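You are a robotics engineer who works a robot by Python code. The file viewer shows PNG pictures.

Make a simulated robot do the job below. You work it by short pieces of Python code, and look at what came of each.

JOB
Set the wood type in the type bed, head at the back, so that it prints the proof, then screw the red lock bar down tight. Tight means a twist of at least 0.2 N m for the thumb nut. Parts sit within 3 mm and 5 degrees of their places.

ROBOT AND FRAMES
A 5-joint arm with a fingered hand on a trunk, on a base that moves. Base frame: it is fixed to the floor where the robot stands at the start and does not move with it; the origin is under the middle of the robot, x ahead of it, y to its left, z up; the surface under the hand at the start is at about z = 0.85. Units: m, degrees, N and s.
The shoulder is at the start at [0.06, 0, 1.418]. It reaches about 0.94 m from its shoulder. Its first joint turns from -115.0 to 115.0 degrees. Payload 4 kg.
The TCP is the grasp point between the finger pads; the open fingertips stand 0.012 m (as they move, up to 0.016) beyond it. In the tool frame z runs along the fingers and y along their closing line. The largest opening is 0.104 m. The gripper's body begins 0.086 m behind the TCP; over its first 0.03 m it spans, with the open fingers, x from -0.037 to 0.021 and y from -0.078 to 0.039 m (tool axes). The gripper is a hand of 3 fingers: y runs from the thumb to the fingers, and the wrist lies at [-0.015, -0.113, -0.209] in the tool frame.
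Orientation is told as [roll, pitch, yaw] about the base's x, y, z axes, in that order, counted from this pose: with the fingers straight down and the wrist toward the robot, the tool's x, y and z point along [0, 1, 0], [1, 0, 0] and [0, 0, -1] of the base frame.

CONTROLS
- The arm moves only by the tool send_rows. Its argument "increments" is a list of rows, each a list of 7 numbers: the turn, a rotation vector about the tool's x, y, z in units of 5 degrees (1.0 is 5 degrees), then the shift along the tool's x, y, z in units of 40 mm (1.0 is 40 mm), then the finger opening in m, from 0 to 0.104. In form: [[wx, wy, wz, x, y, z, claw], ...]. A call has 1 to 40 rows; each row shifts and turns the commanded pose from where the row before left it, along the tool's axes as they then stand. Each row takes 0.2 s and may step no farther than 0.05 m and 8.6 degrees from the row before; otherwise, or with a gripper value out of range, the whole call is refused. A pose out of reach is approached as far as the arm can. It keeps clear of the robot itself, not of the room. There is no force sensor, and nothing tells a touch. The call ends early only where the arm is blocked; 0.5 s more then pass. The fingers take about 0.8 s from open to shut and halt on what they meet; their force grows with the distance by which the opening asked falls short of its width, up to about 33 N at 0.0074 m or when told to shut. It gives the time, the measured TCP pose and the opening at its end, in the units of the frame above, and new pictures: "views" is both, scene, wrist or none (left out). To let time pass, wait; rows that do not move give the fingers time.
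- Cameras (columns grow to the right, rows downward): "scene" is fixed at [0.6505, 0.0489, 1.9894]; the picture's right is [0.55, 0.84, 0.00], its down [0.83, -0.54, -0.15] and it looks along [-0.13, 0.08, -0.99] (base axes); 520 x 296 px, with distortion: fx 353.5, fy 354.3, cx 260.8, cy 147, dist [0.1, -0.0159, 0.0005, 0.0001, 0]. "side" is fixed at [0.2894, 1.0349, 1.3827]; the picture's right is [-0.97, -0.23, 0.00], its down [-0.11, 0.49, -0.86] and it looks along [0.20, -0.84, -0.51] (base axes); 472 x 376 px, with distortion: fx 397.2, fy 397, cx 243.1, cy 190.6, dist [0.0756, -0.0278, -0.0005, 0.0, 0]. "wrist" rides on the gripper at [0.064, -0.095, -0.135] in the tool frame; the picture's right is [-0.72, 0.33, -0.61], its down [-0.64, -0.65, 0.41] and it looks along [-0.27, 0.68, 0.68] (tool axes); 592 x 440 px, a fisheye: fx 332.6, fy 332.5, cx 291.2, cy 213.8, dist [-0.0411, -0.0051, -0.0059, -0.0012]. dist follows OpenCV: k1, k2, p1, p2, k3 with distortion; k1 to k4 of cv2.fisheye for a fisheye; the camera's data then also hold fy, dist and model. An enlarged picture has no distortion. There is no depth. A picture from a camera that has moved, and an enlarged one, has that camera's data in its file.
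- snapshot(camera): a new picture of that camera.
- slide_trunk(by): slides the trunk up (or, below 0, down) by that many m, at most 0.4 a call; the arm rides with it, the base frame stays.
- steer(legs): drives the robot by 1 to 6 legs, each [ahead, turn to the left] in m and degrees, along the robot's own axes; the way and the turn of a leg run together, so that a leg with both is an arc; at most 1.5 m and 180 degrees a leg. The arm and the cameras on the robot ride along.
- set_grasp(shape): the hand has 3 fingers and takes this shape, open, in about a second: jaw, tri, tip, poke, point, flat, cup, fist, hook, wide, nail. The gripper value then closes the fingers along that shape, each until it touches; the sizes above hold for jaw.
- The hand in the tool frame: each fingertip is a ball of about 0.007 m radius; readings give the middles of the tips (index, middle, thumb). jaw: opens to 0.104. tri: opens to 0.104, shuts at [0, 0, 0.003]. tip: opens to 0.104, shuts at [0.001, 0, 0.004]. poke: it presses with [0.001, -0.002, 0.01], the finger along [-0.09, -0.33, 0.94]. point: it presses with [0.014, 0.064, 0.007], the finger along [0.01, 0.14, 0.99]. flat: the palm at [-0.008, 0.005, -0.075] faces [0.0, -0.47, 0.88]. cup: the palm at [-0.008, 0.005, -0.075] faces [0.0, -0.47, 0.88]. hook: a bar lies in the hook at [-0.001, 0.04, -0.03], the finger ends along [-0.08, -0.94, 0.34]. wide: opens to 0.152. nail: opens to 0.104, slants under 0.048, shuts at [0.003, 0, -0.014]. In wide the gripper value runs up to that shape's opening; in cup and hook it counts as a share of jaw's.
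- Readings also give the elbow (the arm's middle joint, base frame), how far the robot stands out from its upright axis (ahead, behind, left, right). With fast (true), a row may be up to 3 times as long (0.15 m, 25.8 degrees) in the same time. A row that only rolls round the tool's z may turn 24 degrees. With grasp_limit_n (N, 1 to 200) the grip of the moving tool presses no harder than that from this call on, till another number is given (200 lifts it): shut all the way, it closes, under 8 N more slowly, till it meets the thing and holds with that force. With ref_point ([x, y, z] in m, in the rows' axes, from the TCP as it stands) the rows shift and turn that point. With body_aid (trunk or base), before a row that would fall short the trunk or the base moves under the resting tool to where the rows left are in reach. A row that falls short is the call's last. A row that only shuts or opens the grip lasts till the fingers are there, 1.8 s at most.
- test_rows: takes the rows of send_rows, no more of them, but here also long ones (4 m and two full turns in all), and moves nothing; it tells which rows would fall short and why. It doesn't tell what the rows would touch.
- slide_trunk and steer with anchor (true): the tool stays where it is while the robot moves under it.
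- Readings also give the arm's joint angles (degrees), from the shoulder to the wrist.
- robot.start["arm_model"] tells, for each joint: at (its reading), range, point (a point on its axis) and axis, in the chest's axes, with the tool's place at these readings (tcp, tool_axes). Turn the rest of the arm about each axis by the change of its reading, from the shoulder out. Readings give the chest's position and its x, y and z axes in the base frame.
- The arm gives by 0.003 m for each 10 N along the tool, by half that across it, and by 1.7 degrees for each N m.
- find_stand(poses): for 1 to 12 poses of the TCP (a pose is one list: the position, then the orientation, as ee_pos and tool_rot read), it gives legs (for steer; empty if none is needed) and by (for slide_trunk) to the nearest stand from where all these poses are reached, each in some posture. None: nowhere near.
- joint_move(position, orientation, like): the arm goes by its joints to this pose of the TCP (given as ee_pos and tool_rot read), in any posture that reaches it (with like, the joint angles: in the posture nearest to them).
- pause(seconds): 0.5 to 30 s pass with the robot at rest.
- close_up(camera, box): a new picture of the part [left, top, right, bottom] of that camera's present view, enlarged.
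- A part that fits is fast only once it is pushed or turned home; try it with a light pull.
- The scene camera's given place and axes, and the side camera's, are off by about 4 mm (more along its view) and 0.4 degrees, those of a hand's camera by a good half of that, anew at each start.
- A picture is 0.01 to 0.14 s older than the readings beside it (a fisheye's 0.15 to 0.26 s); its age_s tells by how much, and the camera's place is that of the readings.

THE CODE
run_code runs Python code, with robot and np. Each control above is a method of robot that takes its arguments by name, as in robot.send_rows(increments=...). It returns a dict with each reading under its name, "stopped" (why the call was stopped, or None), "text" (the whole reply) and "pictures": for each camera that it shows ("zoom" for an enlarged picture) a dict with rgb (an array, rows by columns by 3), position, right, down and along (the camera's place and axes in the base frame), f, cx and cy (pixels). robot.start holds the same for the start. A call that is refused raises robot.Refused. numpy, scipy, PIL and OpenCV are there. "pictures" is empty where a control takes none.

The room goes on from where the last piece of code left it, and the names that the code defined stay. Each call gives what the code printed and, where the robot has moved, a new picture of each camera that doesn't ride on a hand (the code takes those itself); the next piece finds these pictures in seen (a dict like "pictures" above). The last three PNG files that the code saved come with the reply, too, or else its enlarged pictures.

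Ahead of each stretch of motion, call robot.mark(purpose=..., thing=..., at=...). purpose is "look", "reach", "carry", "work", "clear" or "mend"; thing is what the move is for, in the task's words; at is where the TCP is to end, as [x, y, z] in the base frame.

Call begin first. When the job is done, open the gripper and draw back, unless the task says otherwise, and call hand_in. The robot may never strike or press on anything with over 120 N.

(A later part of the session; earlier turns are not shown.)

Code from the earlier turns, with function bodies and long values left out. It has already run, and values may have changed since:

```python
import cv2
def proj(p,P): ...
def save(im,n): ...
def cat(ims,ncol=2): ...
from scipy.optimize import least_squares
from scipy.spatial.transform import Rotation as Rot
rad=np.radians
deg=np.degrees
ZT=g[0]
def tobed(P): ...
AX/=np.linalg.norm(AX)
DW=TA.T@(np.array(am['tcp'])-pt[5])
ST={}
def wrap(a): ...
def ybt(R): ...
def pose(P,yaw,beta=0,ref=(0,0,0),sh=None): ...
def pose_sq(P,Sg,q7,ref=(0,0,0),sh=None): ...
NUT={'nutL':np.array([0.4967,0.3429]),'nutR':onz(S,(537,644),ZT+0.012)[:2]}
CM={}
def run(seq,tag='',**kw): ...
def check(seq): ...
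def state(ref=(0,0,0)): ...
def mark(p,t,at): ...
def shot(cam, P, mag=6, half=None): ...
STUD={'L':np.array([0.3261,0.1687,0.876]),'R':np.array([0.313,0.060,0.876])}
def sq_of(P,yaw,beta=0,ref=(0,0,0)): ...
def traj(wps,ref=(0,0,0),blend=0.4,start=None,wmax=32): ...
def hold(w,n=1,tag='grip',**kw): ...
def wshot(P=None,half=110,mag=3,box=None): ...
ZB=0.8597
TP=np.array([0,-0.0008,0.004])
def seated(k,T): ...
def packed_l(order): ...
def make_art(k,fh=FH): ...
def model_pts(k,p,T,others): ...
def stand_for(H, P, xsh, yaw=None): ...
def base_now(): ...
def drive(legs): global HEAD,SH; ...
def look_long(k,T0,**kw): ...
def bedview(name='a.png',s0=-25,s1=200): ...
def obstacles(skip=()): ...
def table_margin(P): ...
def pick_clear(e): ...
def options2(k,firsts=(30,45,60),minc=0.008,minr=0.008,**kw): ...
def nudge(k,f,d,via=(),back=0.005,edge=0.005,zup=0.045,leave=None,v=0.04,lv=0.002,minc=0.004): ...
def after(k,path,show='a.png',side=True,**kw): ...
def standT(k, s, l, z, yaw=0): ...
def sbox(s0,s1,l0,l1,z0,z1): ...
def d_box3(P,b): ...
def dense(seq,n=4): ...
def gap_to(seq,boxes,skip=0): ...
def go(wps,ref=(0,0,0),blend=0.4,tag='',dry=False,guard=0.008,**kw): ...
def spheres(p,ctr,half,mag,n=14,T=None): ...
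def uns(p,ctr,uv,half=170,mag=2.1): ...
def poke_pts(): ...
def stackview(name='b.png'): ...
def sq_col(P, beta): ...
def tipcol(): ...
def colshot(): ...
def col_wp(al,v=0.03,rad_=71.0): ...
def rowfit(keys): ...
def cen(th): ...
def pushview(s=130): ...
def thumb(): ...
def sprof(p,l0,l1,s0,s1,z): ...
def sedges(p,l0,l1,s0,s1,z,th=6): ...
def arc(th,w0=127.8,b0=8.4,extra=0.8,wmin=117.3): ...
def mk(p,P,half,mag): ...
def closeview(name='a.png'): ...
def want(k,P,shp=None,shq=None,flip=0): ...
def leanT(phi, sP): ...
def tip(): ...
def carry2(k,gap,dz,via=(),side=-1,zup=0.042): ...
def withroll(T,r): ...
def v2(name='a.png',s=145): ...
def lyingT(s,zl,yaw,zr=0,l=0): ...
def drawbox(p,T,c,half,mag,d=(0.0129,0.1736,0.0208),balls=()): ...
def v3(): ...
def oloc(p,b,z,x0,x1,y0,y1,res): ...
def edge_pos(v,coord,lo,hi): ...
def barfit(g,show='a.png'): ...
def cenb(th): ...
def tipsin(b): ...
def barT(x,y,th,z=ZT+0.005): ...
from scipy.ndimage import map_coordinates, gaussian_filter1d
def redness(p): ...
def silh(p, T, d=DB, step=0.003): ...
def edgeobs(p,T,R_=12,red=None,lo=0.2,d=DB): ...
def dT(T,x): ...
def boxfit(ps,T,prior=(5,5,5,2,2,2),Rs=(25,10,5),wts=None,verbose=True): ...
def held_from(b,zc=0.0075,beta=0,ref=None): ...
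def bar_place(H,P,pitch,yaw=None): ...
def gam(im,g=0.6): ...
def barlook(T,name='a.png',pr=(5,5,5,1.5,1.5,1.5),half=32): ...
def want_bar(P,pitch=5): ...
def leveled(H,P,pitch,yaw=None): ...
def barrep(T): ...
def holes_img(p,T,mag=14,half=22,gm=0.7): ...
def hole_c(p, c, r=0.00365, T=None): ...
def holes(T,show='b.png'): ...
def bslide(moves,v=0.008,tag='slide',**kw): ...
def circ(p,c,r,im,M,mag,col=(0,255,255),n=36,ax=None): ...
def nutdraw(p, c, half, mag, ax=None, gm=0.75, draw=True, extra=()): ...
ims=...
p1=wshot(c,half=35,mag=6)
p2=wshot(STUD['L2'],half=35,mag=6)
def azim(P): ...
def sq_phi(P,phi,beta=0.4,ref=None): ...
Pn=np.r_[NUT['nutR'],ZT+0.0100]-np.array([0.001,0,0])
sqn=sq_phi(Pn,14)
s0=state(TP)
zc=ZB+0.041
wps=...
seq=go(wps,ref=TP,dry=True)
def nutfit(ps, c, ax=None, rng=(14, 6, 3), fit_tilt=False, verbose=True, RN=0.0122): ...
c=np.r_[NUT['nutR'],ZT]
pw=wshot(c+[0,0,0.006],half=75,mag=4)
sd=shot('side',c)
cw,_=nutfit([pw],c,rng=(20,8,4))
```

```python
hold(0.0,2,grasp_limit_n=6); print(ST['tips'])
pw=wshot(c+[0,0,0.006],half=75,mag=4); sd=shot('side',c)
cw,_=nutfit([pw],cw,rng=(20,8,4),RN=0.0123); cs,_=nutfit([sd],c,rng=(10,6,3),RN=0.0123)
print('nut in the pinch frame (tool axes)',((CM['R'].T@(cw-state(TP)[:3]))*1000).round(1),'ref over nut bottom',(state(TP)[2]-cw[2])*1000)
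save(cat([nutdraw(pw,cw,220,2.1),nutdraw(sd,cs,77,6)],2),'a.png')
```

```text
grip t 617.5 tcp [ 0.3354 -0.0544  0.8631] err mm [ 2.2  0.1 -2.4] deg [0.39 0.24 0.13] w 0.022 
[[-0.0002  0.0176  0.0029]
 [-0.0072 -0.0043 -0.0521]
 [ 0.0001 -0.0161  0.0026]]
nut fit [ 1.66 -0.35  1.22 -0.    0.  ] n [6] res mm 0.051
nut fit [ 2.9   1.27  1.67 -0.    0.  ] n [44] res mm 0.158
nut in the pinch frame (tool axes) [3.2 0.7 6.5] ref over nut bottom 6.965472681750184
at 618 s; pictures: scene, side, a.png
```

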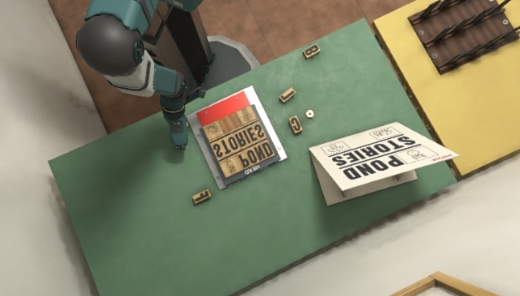

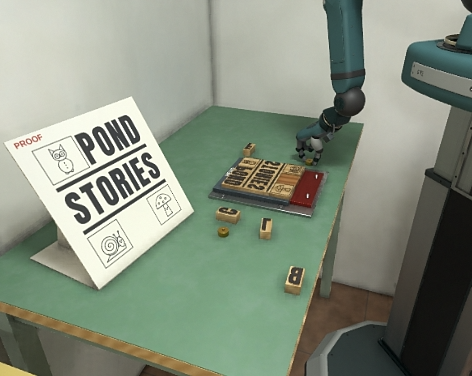

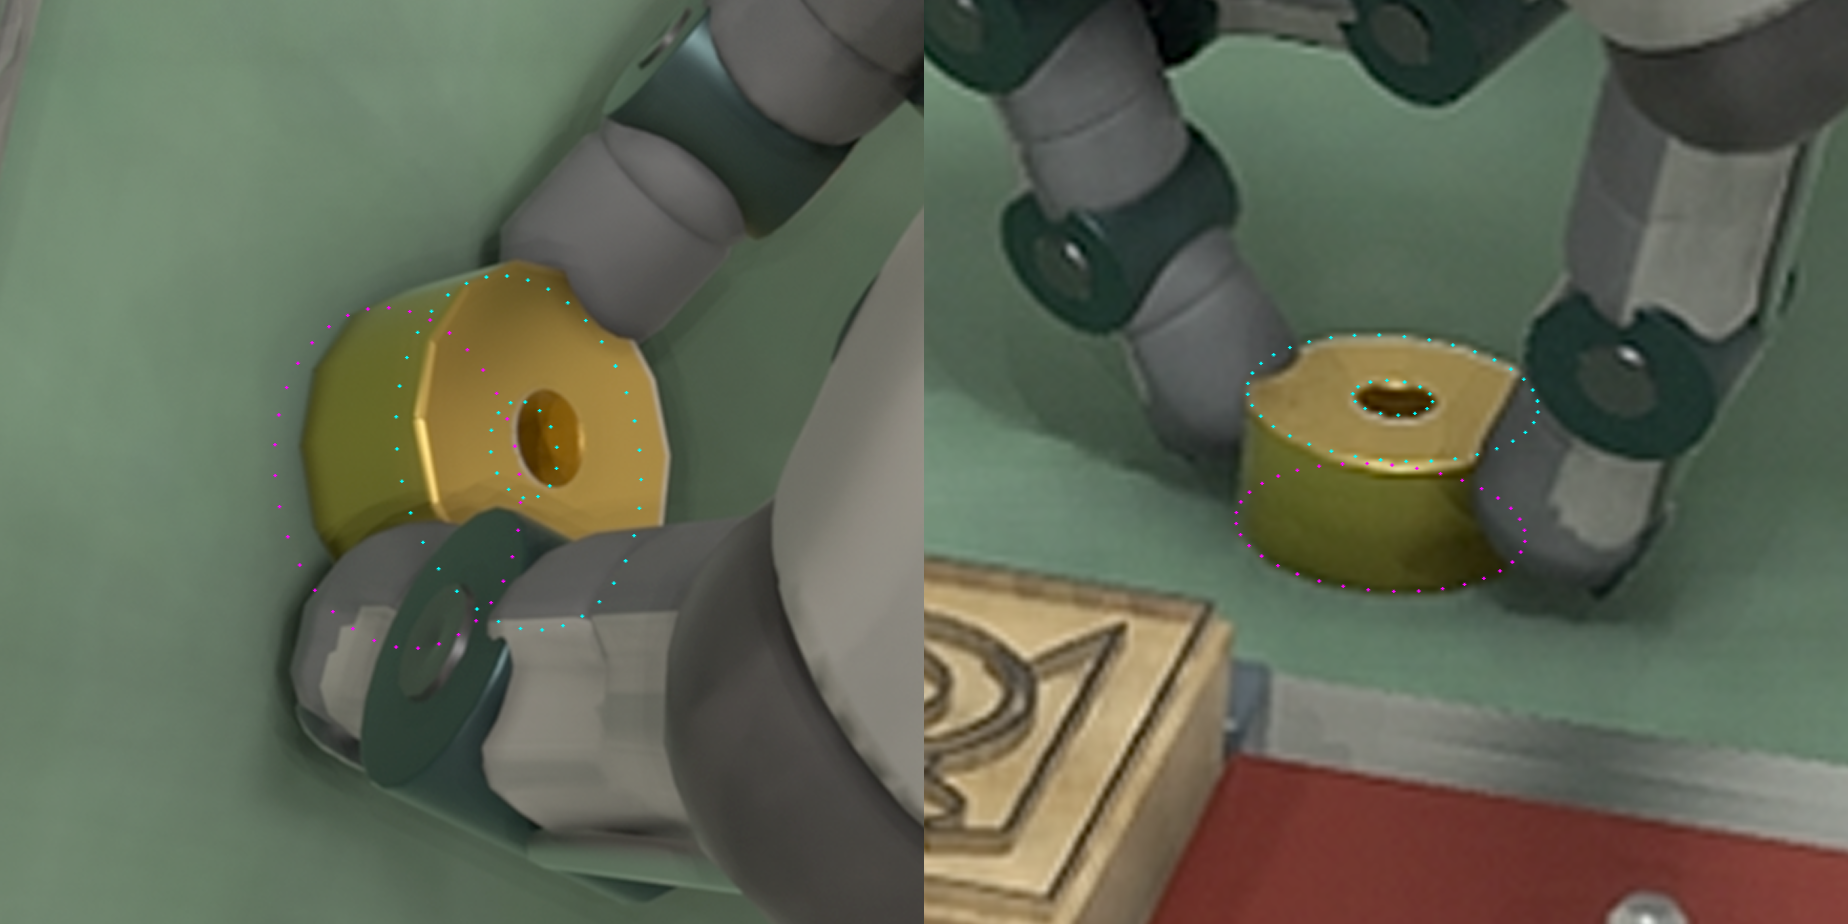

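```python
def hole_w(p,top,ax,r=0.0033,R_=30):
    # centre of the nut's hole in a picture (dark on gold)
    im=cv2.GaussianBlur(p['rgb'].astype(np.float32)[...,1:].sum(2),(0,0),0.7); ts=np.linspace(0,2*np.pi,48,endpoint=False); u0=proj(p,top)
    ring=proj(p,top+r*(np.cos(ts)[:,None]*ax[:,0]+np.sin(ts)[:,None]*ax[:,1]))-u0; c=u0.copy()
    for Rr,st in((R_,1.0),(1.5,0.1)):
        g=np.stack(np.meshgrid(np.arange(-Rr,Rr+.01,st),np.arange(-Rr,Rr+.01,st)),-1).reshape(-1,1,2)
        S=lambda k: np.log(map_coordinates(im,(c+g+ring*k).reshape(-1,2).T[::-1],order=1)+5).reshape(len(g),-1)
        sc_=np.clip(S(1.1)-S(0.9),-0.5,0.5).mean(1)+0.5*np.clip(S(1.3)-S(0.6),-0.5,0.5).mean(1); c=c+g[np.argmax(sc_),0]
    return c
def onplane(p,u,P0,n=(0,0,1)):
    n=np.array(n,float); e1=np.cross(n,[0.3,1,0]); e1/=np.linalg.norm(e1); e2=np.cross(n,e1)
    x=least_squares(lambda x:proj(p,P0+(x[0]*e1+x[1]*e2)/1000)-u,np.zeros(2)).x; return P0+(x[0]*e1+x[1]*e2)/1000
ztop=ZT+0.012+0.0012
top=onplane(pw,hole_w(pw,cw+[0,0,0.012],np.eye(3)),np.r_[cw[:2],ztop]); cn=top-[0,0,0.012]
refN=CM['R'].T@(cn-CM['p']); AXN=CM['R'].T.copy(); print(refN,(refN-TP)*1000)
s0=state(refN); Pa=STUD['R2']+[0,0,0.017]; zc=Pa[2]+0.002
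mark('carry','thumb nut',STUD['R2']+[0,0,0.01])
wps=[(np.r_[s0[:2],ZT+0.02],None,None,0.04),(np.r_[s0[:2]+(Pa[:2]-s0[:2])*0.25,zc],None,None,0.09),(Pa,None,None,0.11)]
go(wps,ref=refN,blend=0.5,tag='carry nut'); print(ST['tips'])
cn=state(refN)[:3]; pw=wshot(cn,half=75,mag=4); sd=shot('side',cn); sc=shot('scene',cn)
ex=[(STUD['R2'],0.0022),(STUD['R2']-[0,0,0.0087],0.003)]
save(cat([nutdraw(pw,cn,220,2.1,extra=ex),nutdraw(sd,cn-[0,0,0.0],110,4.2,extra=ex)],2),'a.png'); save(nutdraw(sc,cn,110,4.2,extra=ex),'b.png')
```

```text
[0.00077315 0.00352847 0.01278434] [0.77315255 4.32847069 8.78434425]
carry nut t 620.4 tcp [0.3075 0.0607 0.9059] err mm [ 1.8 -0.1 -2.4] deg [0.33 0.32 0.11] w 0.0221 
[[-0.0002  0.0176  0.0029]
 [-0.0077 -0.0038 -0.0578]
 [ 0.0001 -0.0161  0.0026]]
at 620 s; pictures: scene, side, a.png, b.png
```

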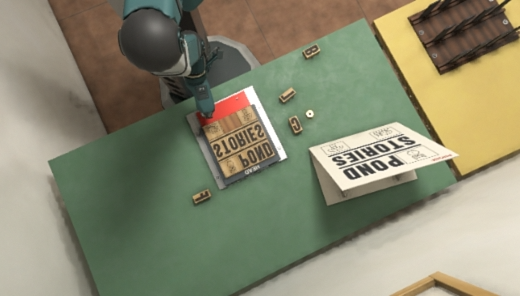

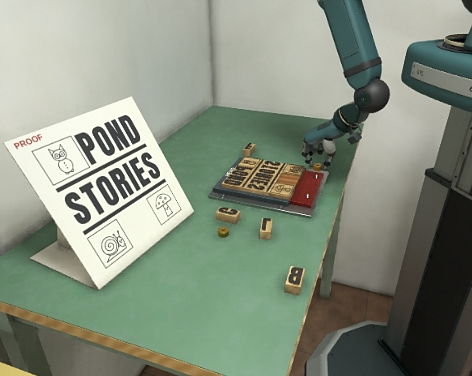

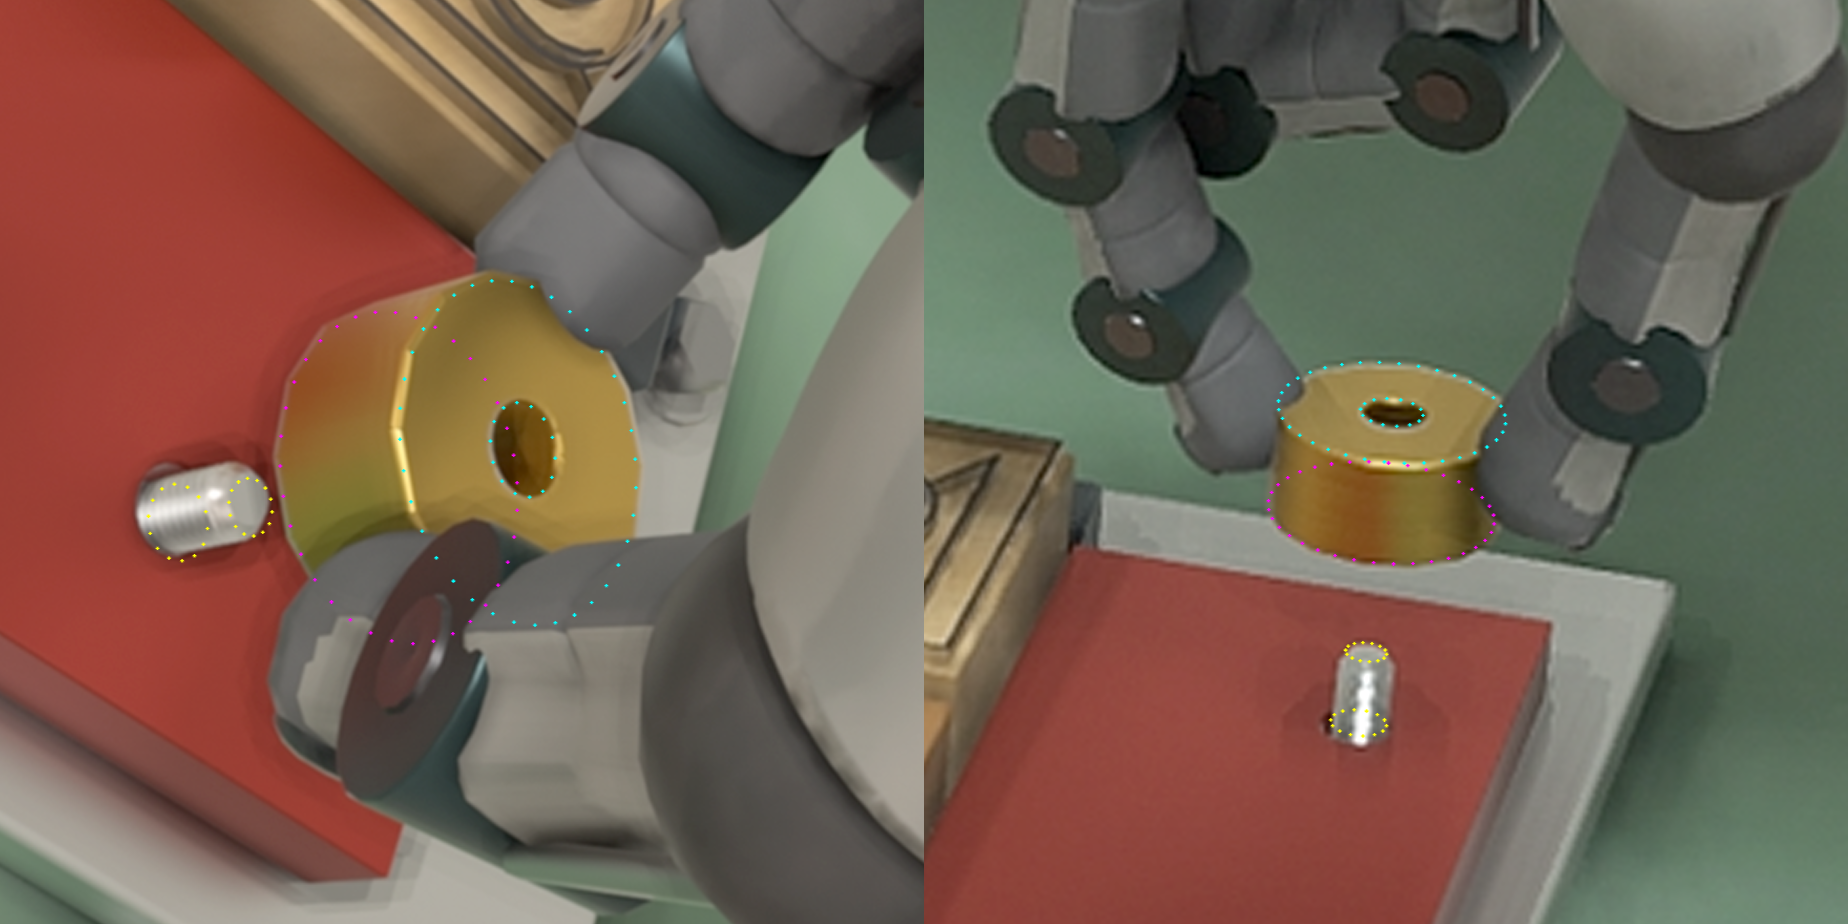

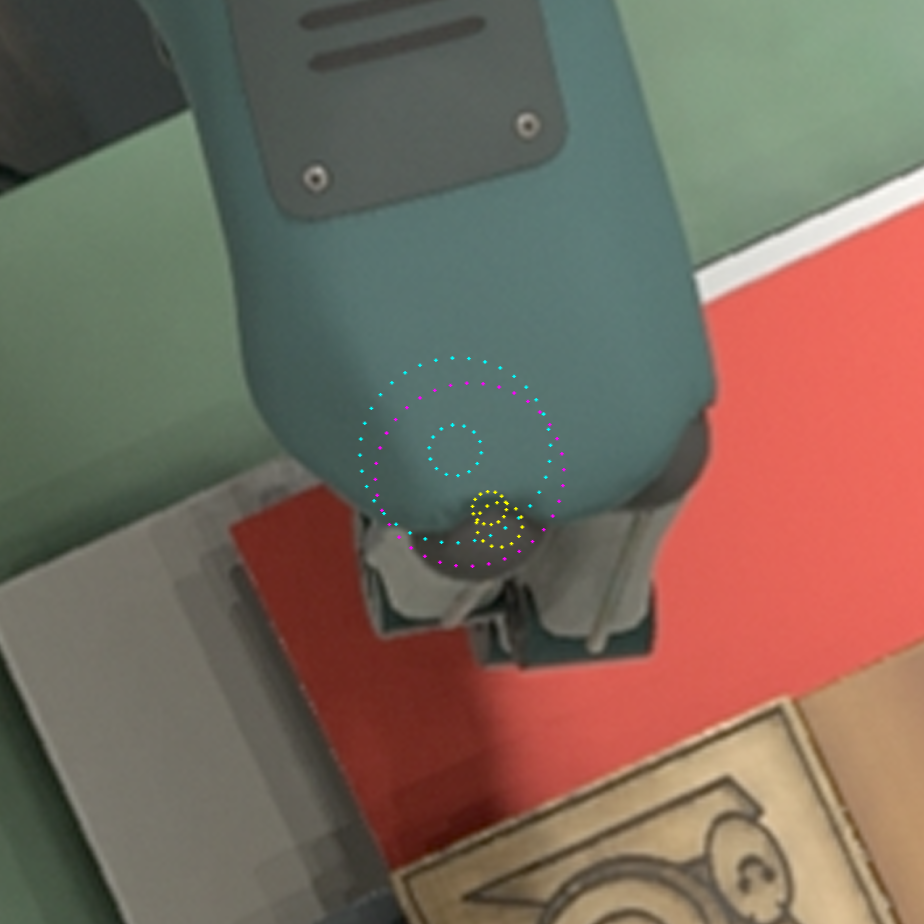

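```python
def tiles(pw,sd,cn,st,name='a.png'):
    out=[]
    for p,P,half,r in((pw,st,30,0.00215),(pw,cn+[0,0,0.012],39,0.0033),(sd,st,13,0.00215),(sd,cn+[0,0,0.012],13,0.0033)):
        mag=234/half; q=dict(p); q['rgb']=gam(p['rgb'].astype(float),1.0); im,M=mk(q,P,half,mag); circ(p,P,r,im,M,mag,(0,0,255),n=16); out.append(im[:468,:468])
    save(cat(out,4),name); return [234/30,234/39,18,18]
mg=tiles(pw,sd,cn,STUD['R2'])
print(hole_w(pw,cn+[0,0,0.012],np.eye(3),R_=12)-proj(pw,cn+[0,0,0.012]),hole_w(sd,cn+[0,0,0.012],np.eye(3),R_=5)-proj(sd,cn+[0,0,0.012]))
```

```text
[ 0.7 -2.5] [0.8 0.5]
at 620 s; pictures: a.png
```

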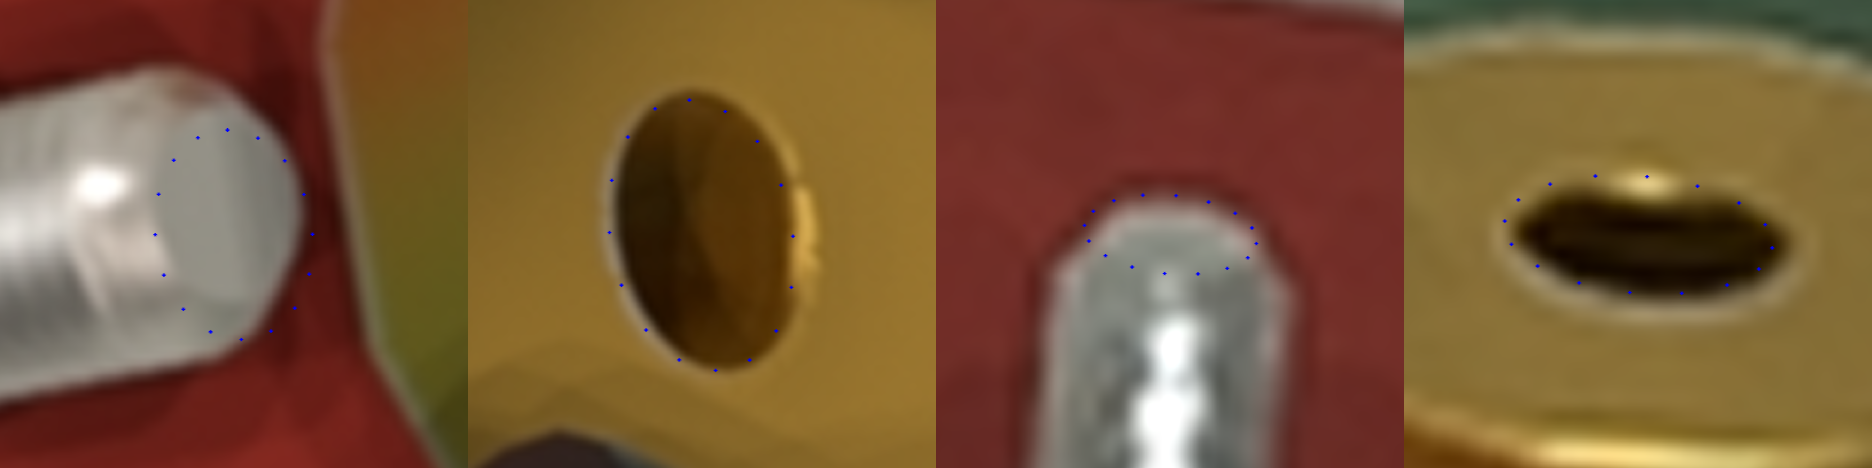

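```python
def offs(pw,sd,cn,st,o):
    top=cn+[0,0,0.012]; U=[proj(pw,st)+o[0],proj(pw,top)+o[1],proj(sd,st)+o[2],proj(sd,top)+o[3]]
    def f(x):
        e,n,s=x[:3]/1000,x[3:6]/1000,x[6:]/1000
        return np.r_[(proj(pw,st+s-e)-U[0])/0.7,(proj(pw,top+n-e)-U[1])/0.7,(proj(sd,st+s)-U[2])/0.3,(proj(sd,top+n)-U[3])/0.3,x[:3]/2,(x[3:6]-x[:3])/1.5,x[6:]/0.3]
    r=least_squares(f,np.zeros(9)); x=r.x; C=np.linalg.inv(r.jac.T@r.jac); Jd=np.c_[np.zeros((3,3)),np.eye(3),-np.eye(3)]
    print('cam',x[:3].round(2),'nut',x[3:6].round(2),'stud',x[6:].round(2),'res',r.fun[:8].round(1),'sd',np.sqrt(np.diag(Jd@C@Jd.T)).round(2)); return (x[3:6]-x[6:])/1000
dn=offs(pw,sd,cn,STUD['R2'],[(-0.8,-3.7),(1.0,-0.7),(0,0.4),(0.7,0.5)]); print(dn*1000)
```

```text
cam [-0.34 -0.59 -0.64] nut [-0.29 -0.56 -0.45] stud [-0.04  0.09 -0.15] res [ 0.2 -0.1 -0.2  0.2  0.2 -0.  -0.2 -0.3] sd [0.16 0.35 0.29]
[-0.24959173 -0.65665111 -0.30420289]
at 620 s; pictures: none, as the robot has not moved
```

```python
Pst=STUD['R2']-dn; mark('carry','thumb nut',Pst)
go([(Pst+[0,0,0.004],None,None,0.03),(Pst+[0,0,-0.0025],None,None,0.012)],ref=refN,blend=0.3,tag='set nut'); print(ST['tips'])
def nutlook(st,c0,name='a.png'):
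    pw=wshot(c0,half=75,mag=4); sd=shot('side',c0); top=c0+[0,0,0.012]; u=hole_w(sd,top,np.eye(3),R_=12)
    x=least_squares(lambda x:proj(sd,np.r_[st[:2],top[2]]+np.array([x[0],0,x[1]])/1000)-u,np.zeros(2)).x; z=top[2]+x[1]/1000-0.012
    print('side view: x off',x[0].round(2),'nut bottom below stud top',((st[2]-z)*1000).round(2),'over bar',((z-ZB-0.010)*1000).round(2))
    c1=np.r_[st[:2],z]; save(cat([nutdraw(pw,c1,220,2.1),nutdraw(sd,c1,66,7)],2),name); return c1,pw,sd
c1,pw,sd=nutlook(STUD['R2'],STUD['R2']-[0,0,0.0015])
```

```text
set nut t 622.0 tcp [0.308  0.0608 0.8881] err mm [ 2.  -0.7 -1. ] deg [0.33 0.32 0.08] w 0.0221 
[[-0.0002  0.0176  0.0029]
 [-0.0077 -0.0038 -0.0578]
 [ 0.0001 -0.0161  0.0026]]
side view: x off -0.11 nut bottom below stud top 1.69 over bar 7.17
at 622 s; pictures: scene, side, a.png
```

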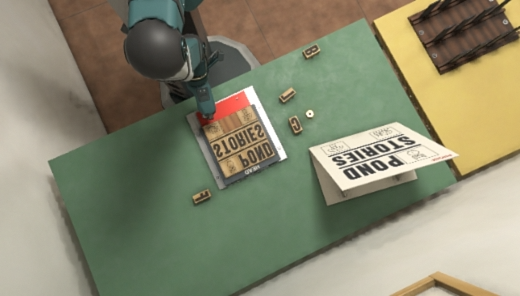

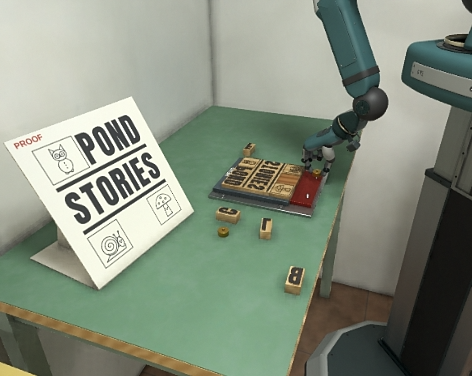

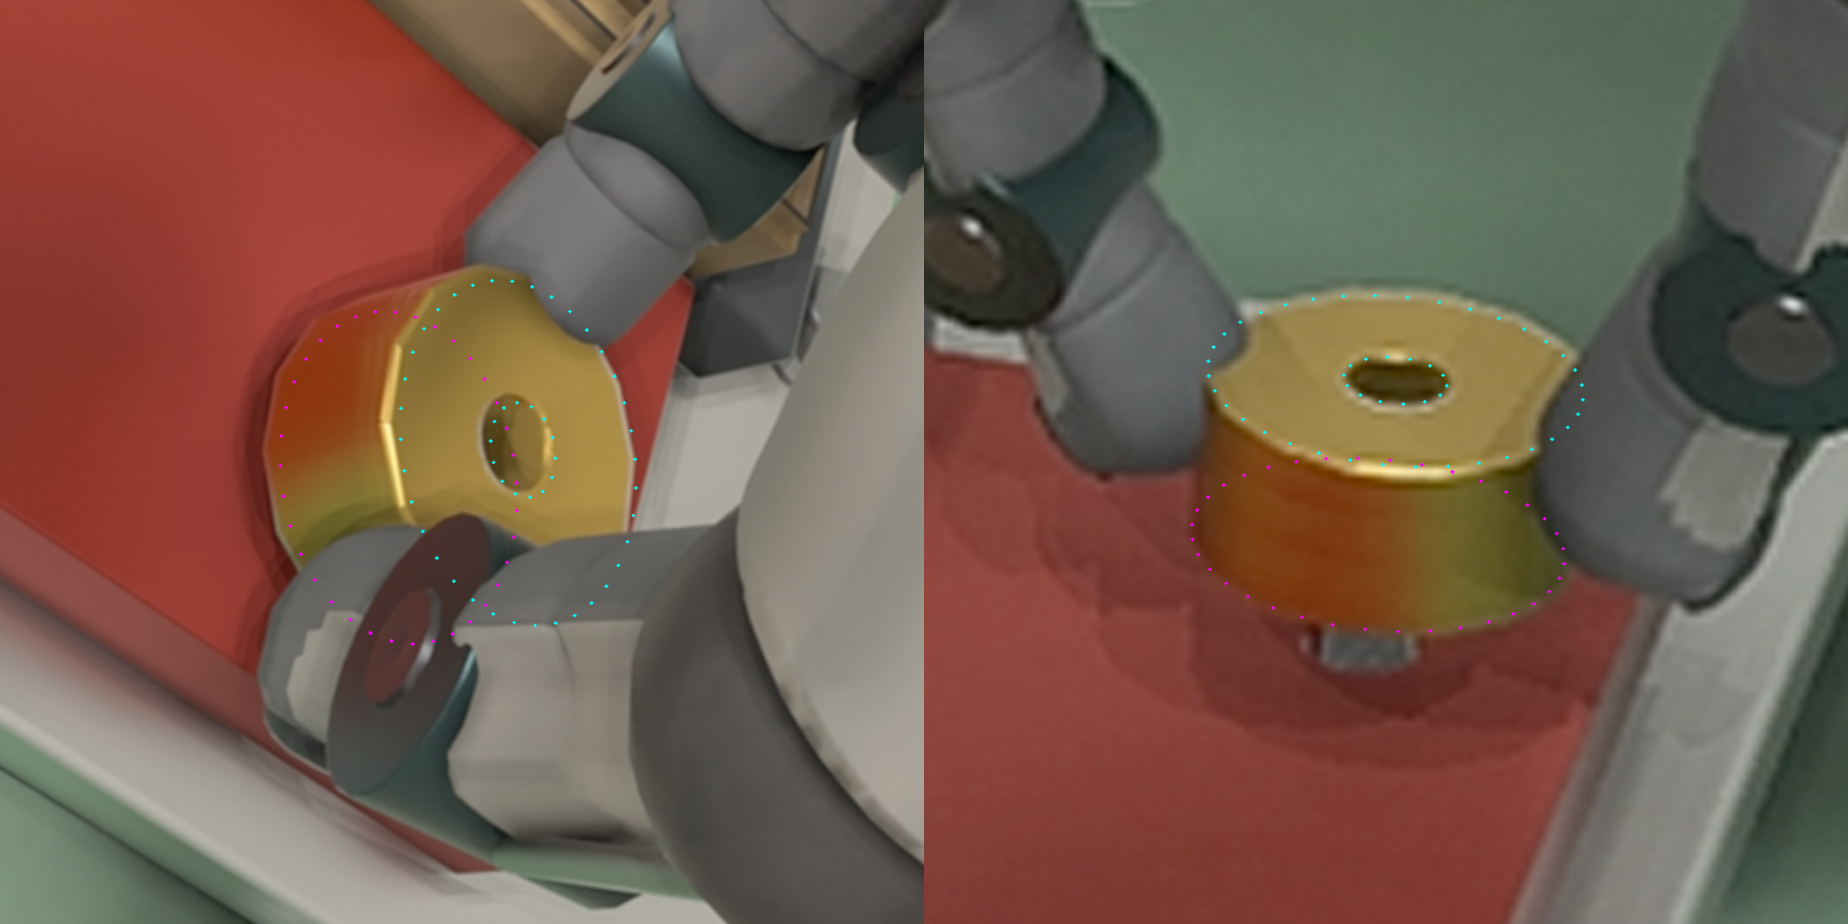

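```python
PV=np.array([-0.0003,0.0015,0.003])
def phi_now(ref=None): P=state(PV)[:3]; return wrap(ybt(CM['R'])[0]-azim(P))
def arc(P0,phi0,phi1,dz=0.0,w=None,beta=0.4,ref=None,v=0.05,step=8):
    ref=PV if ref is None else ref; n=max(1,int(np.ceil(abs(phi1-phi0)/step))); out=[]
    for k in range(1,n+1):
        P=np.array(P0)+[0,0,dz*k/n]; out.append((P,sq_phi(P,phi0+(phi1-phi0)*k/n,beta,ref),w,v))
    return out
P0=state(PV)[:3]; print(phi_now(),ybt(CM['R']),P0-STUD['R2'])
mark('work','thumb nut',P0)
go(arc(P0,phi_now(),-6,dz=-0.0015),ref=PV,blend=0.3,tag='start thread',grasp_limit_n=4); print(ST['tips'])
c1,pw,sd=nutlook(STUD['R2'],c1)
```

```text
13.7986024420168 (np.float64(-15.380437629773445), np.float64(0.4000398833137844), np.float64(-11.029933590415393)) [-0.00142303  0.00196579  0.00762705]
start thread t 623.6 tcp [0.3083 0.0609 0.8854] err mm [ 2.2 -0.3 -2.3] deg [0.   0.24 0.38] w 0.0197 
[[-0.0003  0.0184  0.004 ]
 [-0.0074 -0.0034 -0.0563]
 [-0.0015 -0.0157  0.003 ]]
side view: x off -0.06 nut bottom below stud top 5.17 over bar 3.69
at 624 s; pictures: scene, side, a.png
```

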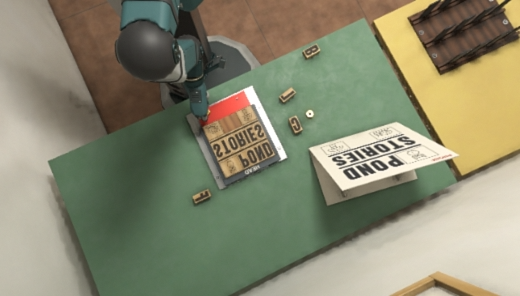

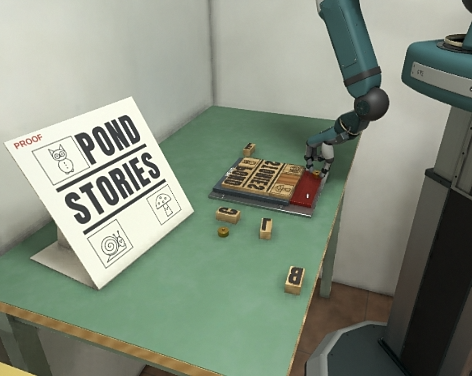

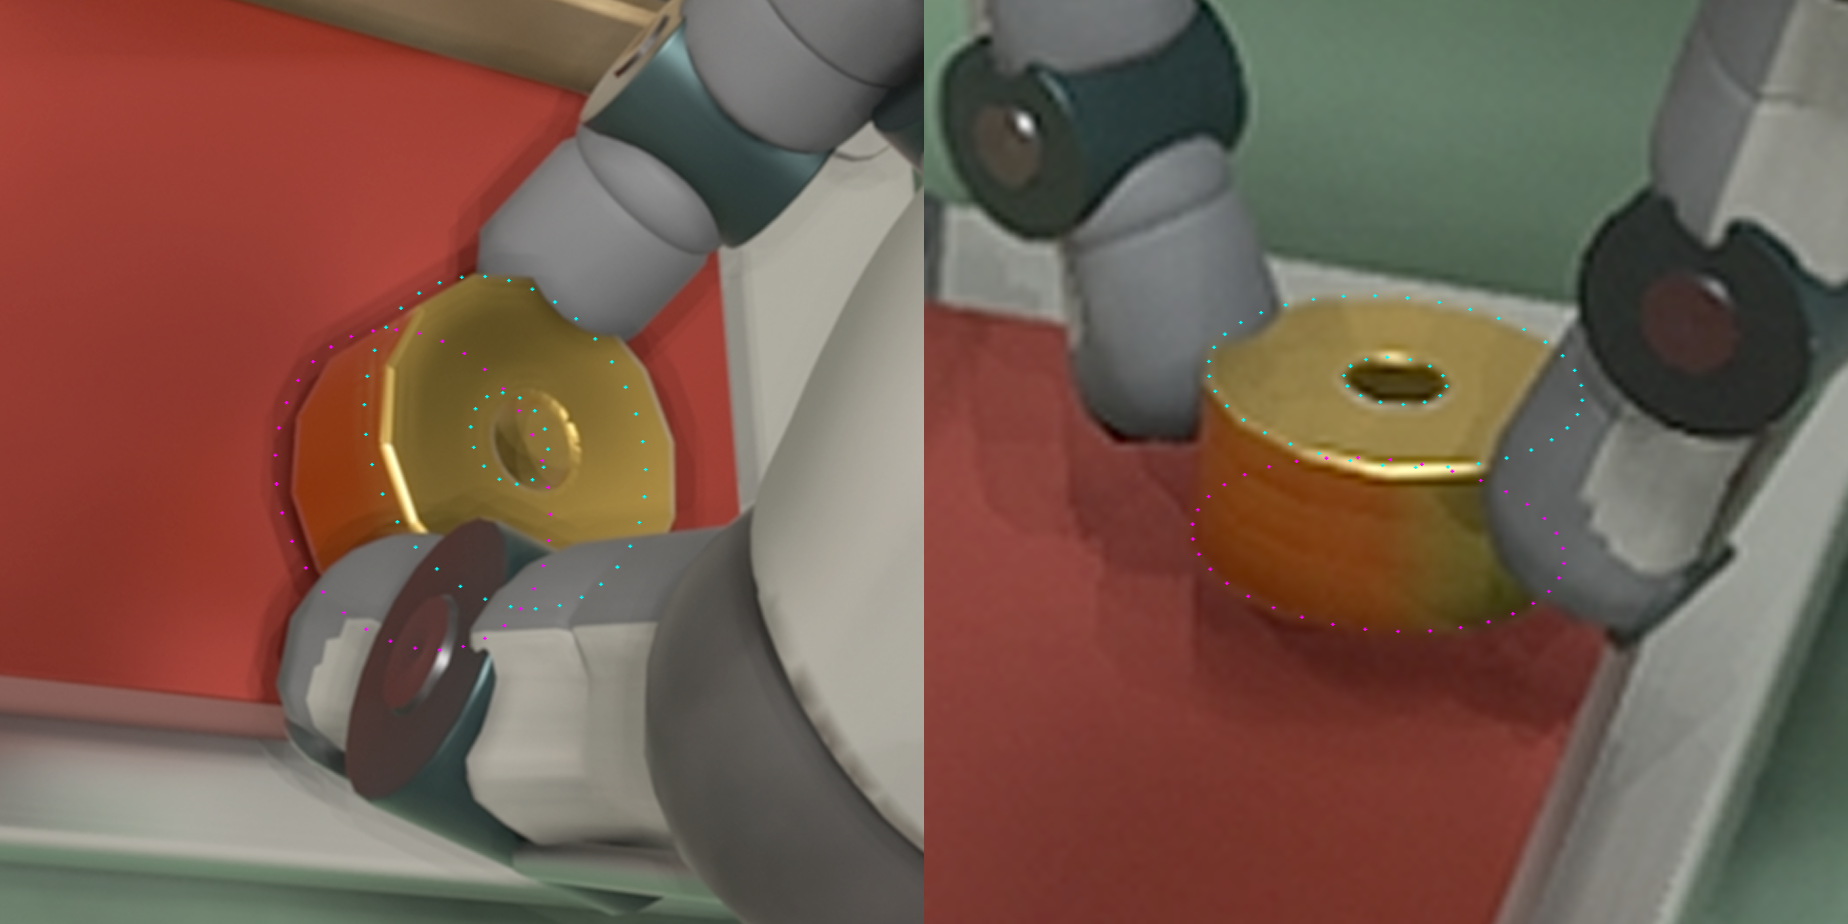

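```python
P0=state(PV)[:3]
go(arc(P0,phi_now(),-34,dz=-0.002),ref=PV,blend=0.3,tag='turn',grasp_limit_n=4); print(ST['tips'],ST['q'])
c1,pw,sd=nutlook(STUD['R2'],c1-[0,0,0.001])
```

```text
turn t 625.5 tcp [0.3077 0.0597 0.8846] err mm [ 2.  -1.4 -1. ] deg [-0.01  0.02  0.18] w 0.0199 
[[-0.0003  0.0184  0.004 ]
 [-0.0074 -0.0034 -0.0563]
 [ 0.     -0.0161  0.0028]] [ 70.1  78.6   0.  139.2   0.  -80.1  35.4]
side view: x off -0.52 nut bottom below stud top 5.54 over bar 3.32
at 626 s; pictures: scene, side, a.png
```

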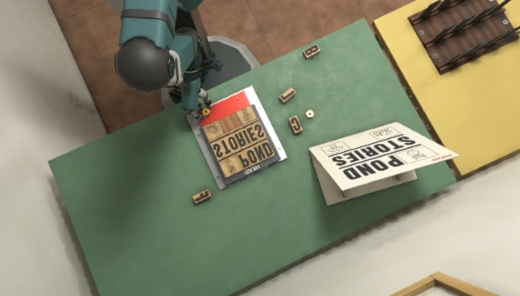

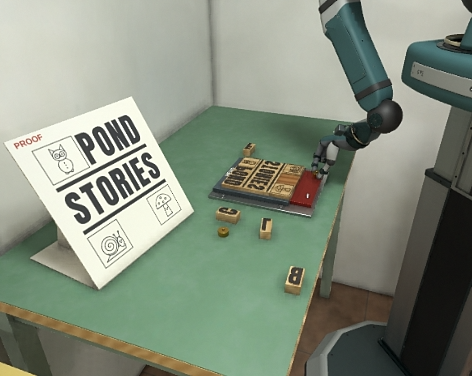

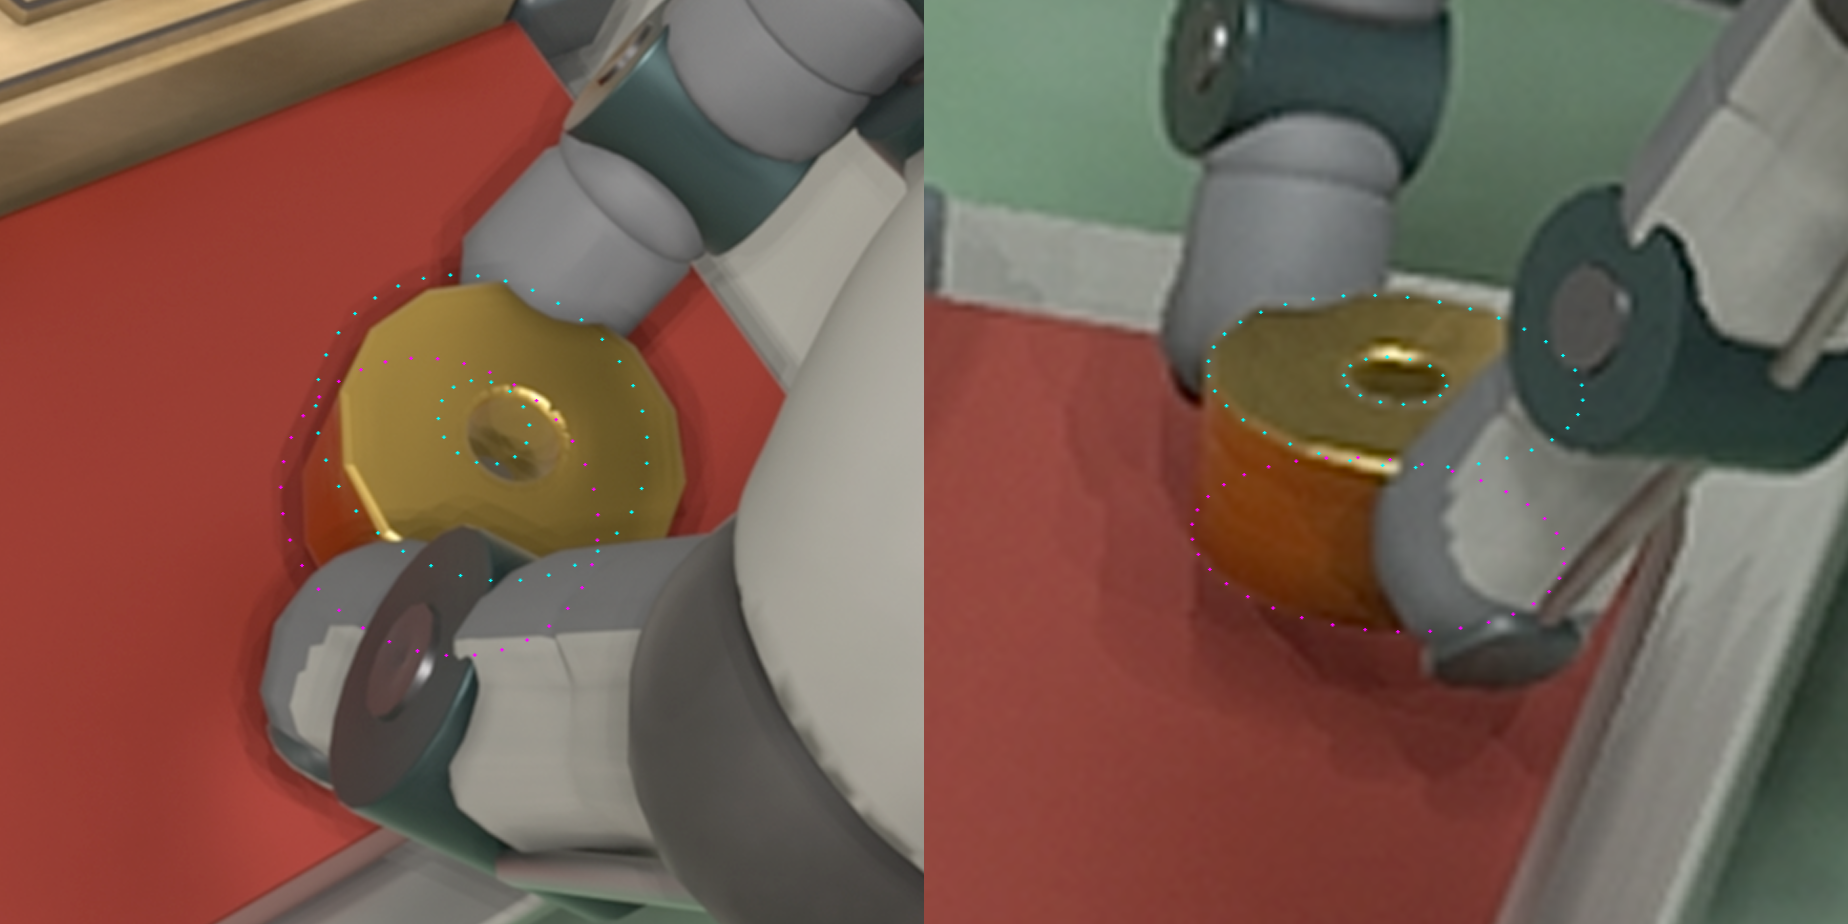

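```python
def shuffle(Pc,phi,ncyc,a=13,b=7,w=0.0285,rows=10,lead=(),dz=0.0,beta=0.4):
    seq=[] if not lead else traj(list(lead),PV,0.3); yaw=azim(Pc)+phi; ey=np.array([np.cos(rad(yaw)),np.sin(rad(yaw)),0]); ex=np.array([-ey[1],ey[0],0])
    N=int(round(ncyc*rows)); pts=[]
    for k in range(N+1):
        ps=-np.pi/2+2*np.pi*k/rows; c_,s_=np.cos(ps),np.sin(ps)
        pts.append((a*np.sign(c_)*abs(c_)**0.85,-b*np.sign(s_)*abs(s_)**0.7))
    pts.append((0,0))
    for k,(x,y) in enumerate(pts):
        P=Pc+(ex*x+ey*y)/1000+[0,0,dz*k/len(pts)]; seq.append(pose(P,yaw,beta,PV)+(w,))
    check(seq); return seq
def nutz(st,z0,name='a.png',n=3):
    c0=np.r_[st[:2],z0]; sd=shot('side',c0); sd['rgb']=np.mean([sd['rgb']]+[shot('side',c0)['rgb'] for _ in range(n-1)],0).astype(np.uint8)
    top=c0+[0,0,0.012]; u=hole_w(sd,top,np.eye(3),R_=9)
    x=least_squares(lambda x:proj(sd,top+np.array([x[0],0,x[1]])/1000)-u,np.zeros(2)).x; z=z0+x[1]/1000
    print('x off',x[0].round(2),'nut over bar',((z-ZB-0.010)*1000).round(2)); c1=np.r_[st[:2],z]; pw=wshot(c1,half=75,mag=4)
    save(cat([nutdraw(pw,c1,220,2.1),nutdraw(sd,c1,66,7)],2),name); return c1,pw,sd
P0=state(PV)[:3]; Pc=P0+[0,0,-0.0015]; ph=phi_now()
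lead=[(P0,sq_phi(P0,ph,0.4,PV),0.034,0.05)]+arc(P0,ph,10,dz=-0.0015,w=0.034)
lead[-1]=lead[-1][:2]+(0.0285,0.05)
seq=[(CM['p'],CM['R'],0.034)]+shuffle(Pc,10,2.5,lead=lead,dz=-0.001)
print(len(seq)); mark('work','thumb nut',Pc)
run(seq,'spin',grasp_limit_n=8); print(ST['tips'])
c1,pw,sd=nutz(STUD['R2'],c1[2]-0.001)
```

```text
39
spin t 634.4 tcp [0.306  0.0616 0.8812] err mm [-0.   0.2 -2. ] deg [0.26 0.33 0.18] w 0.0276 
[[ 0.0004  0.0206  0.004 ]
 [-0.0095 -0.0039 -0.0464]
 [ 0.0004 -0.0226  0.0033]]
x off -0.08 nut over bar 3.41
at 634 s; pictures: scene, side, a.png
```

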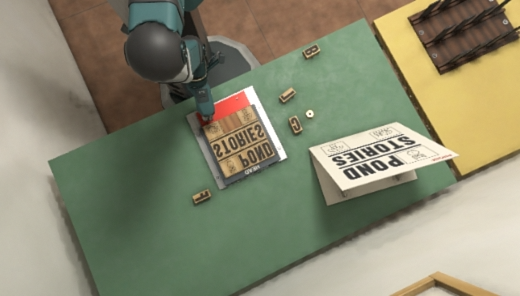

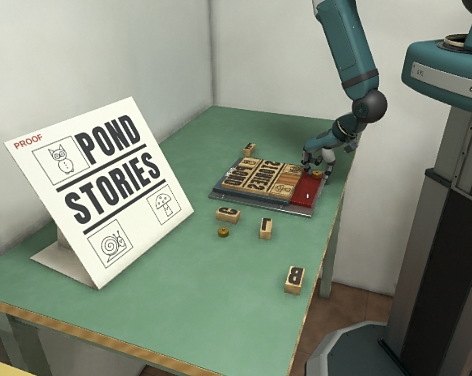

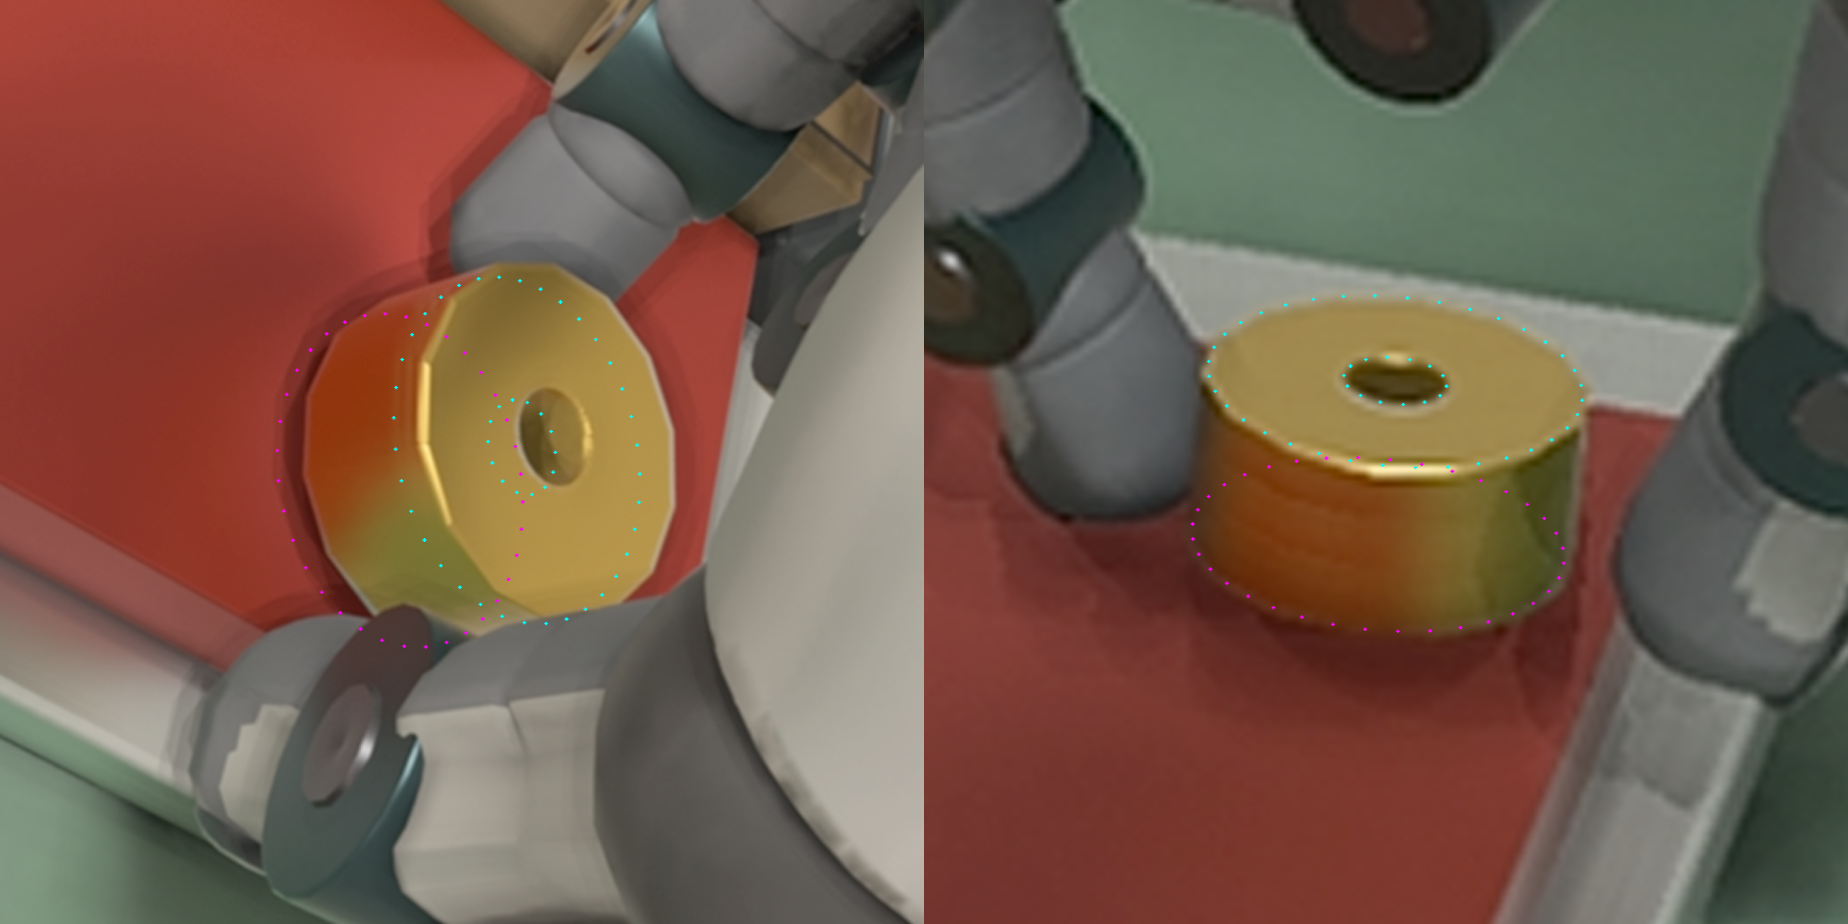

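```python
def rect_top(p,top,half=16,res=0.05):
    g=np.arange(-half,half,res); P=top+np.stack([g[None,:]+0*g[:,None],-g[:,None]+0*g[None,:],np.zeros((len(g),len(g)))],-1)/1000
    uv=proj(p,P).astype(np.float32); return cv2.remap(p['rgb'],uv[...,0],uv[...,1],cv2.INTER_CUBIC)
def nutphase(p,top,verbose=True):
    u=hole_w(p,top,np.eye(3),R_=30); top=onplane(p,u,top); im=rect_top(p,top).astype(np.float32); G=cv2.GaussianBlur(im,(0,0),1.5)
    ts=rad(np.arange(0,360,1.5)); rs=np.arange(11.0,13.8,0.025); X=320+rs[None]*np.cos(ts)[:,None]*20; Y=320-rs[None]*np.sin(ts)[:,None]*20
    pol=np.stack([map_coordinates(G[...,k],[Y,X],order=1) for k in range(3)],-1); E=np.linalg.norm(np.gradient(pol,axis=1),axis=2); E=E/(E.max(1,keepdims=True)+1.0)
    def sc_(x):
        r=x[2]*np.cos(np.pi/16)/np.cos((ts-rad(x[3]))%(np.pi/8)-np.pi/16)+x[0]*np.cos(ts)+x[1]*np.sin(ts)
        return map_coordinates(E,[np.arange(len(ts)),(r-11.0)/0.025],order=1).mean()
    from scipy.optimize import minimize
    best=[]
    for ph in np.arange(0,22.5,4.5):
        for R_ in(12.2,12.6):
            r=minimize(lambda x:-sc_(x),[0,0,R_,ph],method='Nelder-Mead',options=dict(initial_simplex=np.array([0,0,R_,ph])+np.r_[np.zeros((1,4)),np.diag([0.2,0.2,0.15,2])],xatol=0.01,fatol=1e-4)); best.append((r.fun,*r.x))
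    b_=min(best)
    if verbose: print('phase',round(b_[4]%22.5,1),'R',round(b_[3],2),'c',np.round(b_[1:3],2),'score',round(-b_[0],2))
    im=im.astype(np.uint8).copy()
    for k in range(16): a=rad(b_[4]+22.5*k); cv2.circle(im,(int(320+20*(b_[1]+b_[3]*np.cos(a))),int(320-20*(b_[2]+b_[3]*np.sin(a)))),3,(0,255,255),-1)
    return b_[4]%22.5,top,im
pw=wshot(c1+[0,0,0.008],half=50,mag=6); ph,top,im=nutphase(pw,c1+[0,0,0.012])
av=np.mean([wshot(c1+[0,0,0.008],half=50,mag=6)['rgb'] for _ in range(4)],0).astype(np.float32); hp=np.clip(128+12*(cv2.GaussianBlur(av,(0,0),1.2)-cv2.GaussianBlur(av,(0,0),8)).mean(2),0,255).astype(np.uint8)
save(cat([im,cv2.resize(np.dstack([hp]*3),None,fx=1.3,fy=1.3)],2),'a.png'); print((top-c1)*1000)
```

```text
phase 0.5 R 12.58 c [ 0.3  -0.51] score 0.54
[ 1.65837686 -2.68617473 12.        ]
at 634 s; pictures: a.png
```

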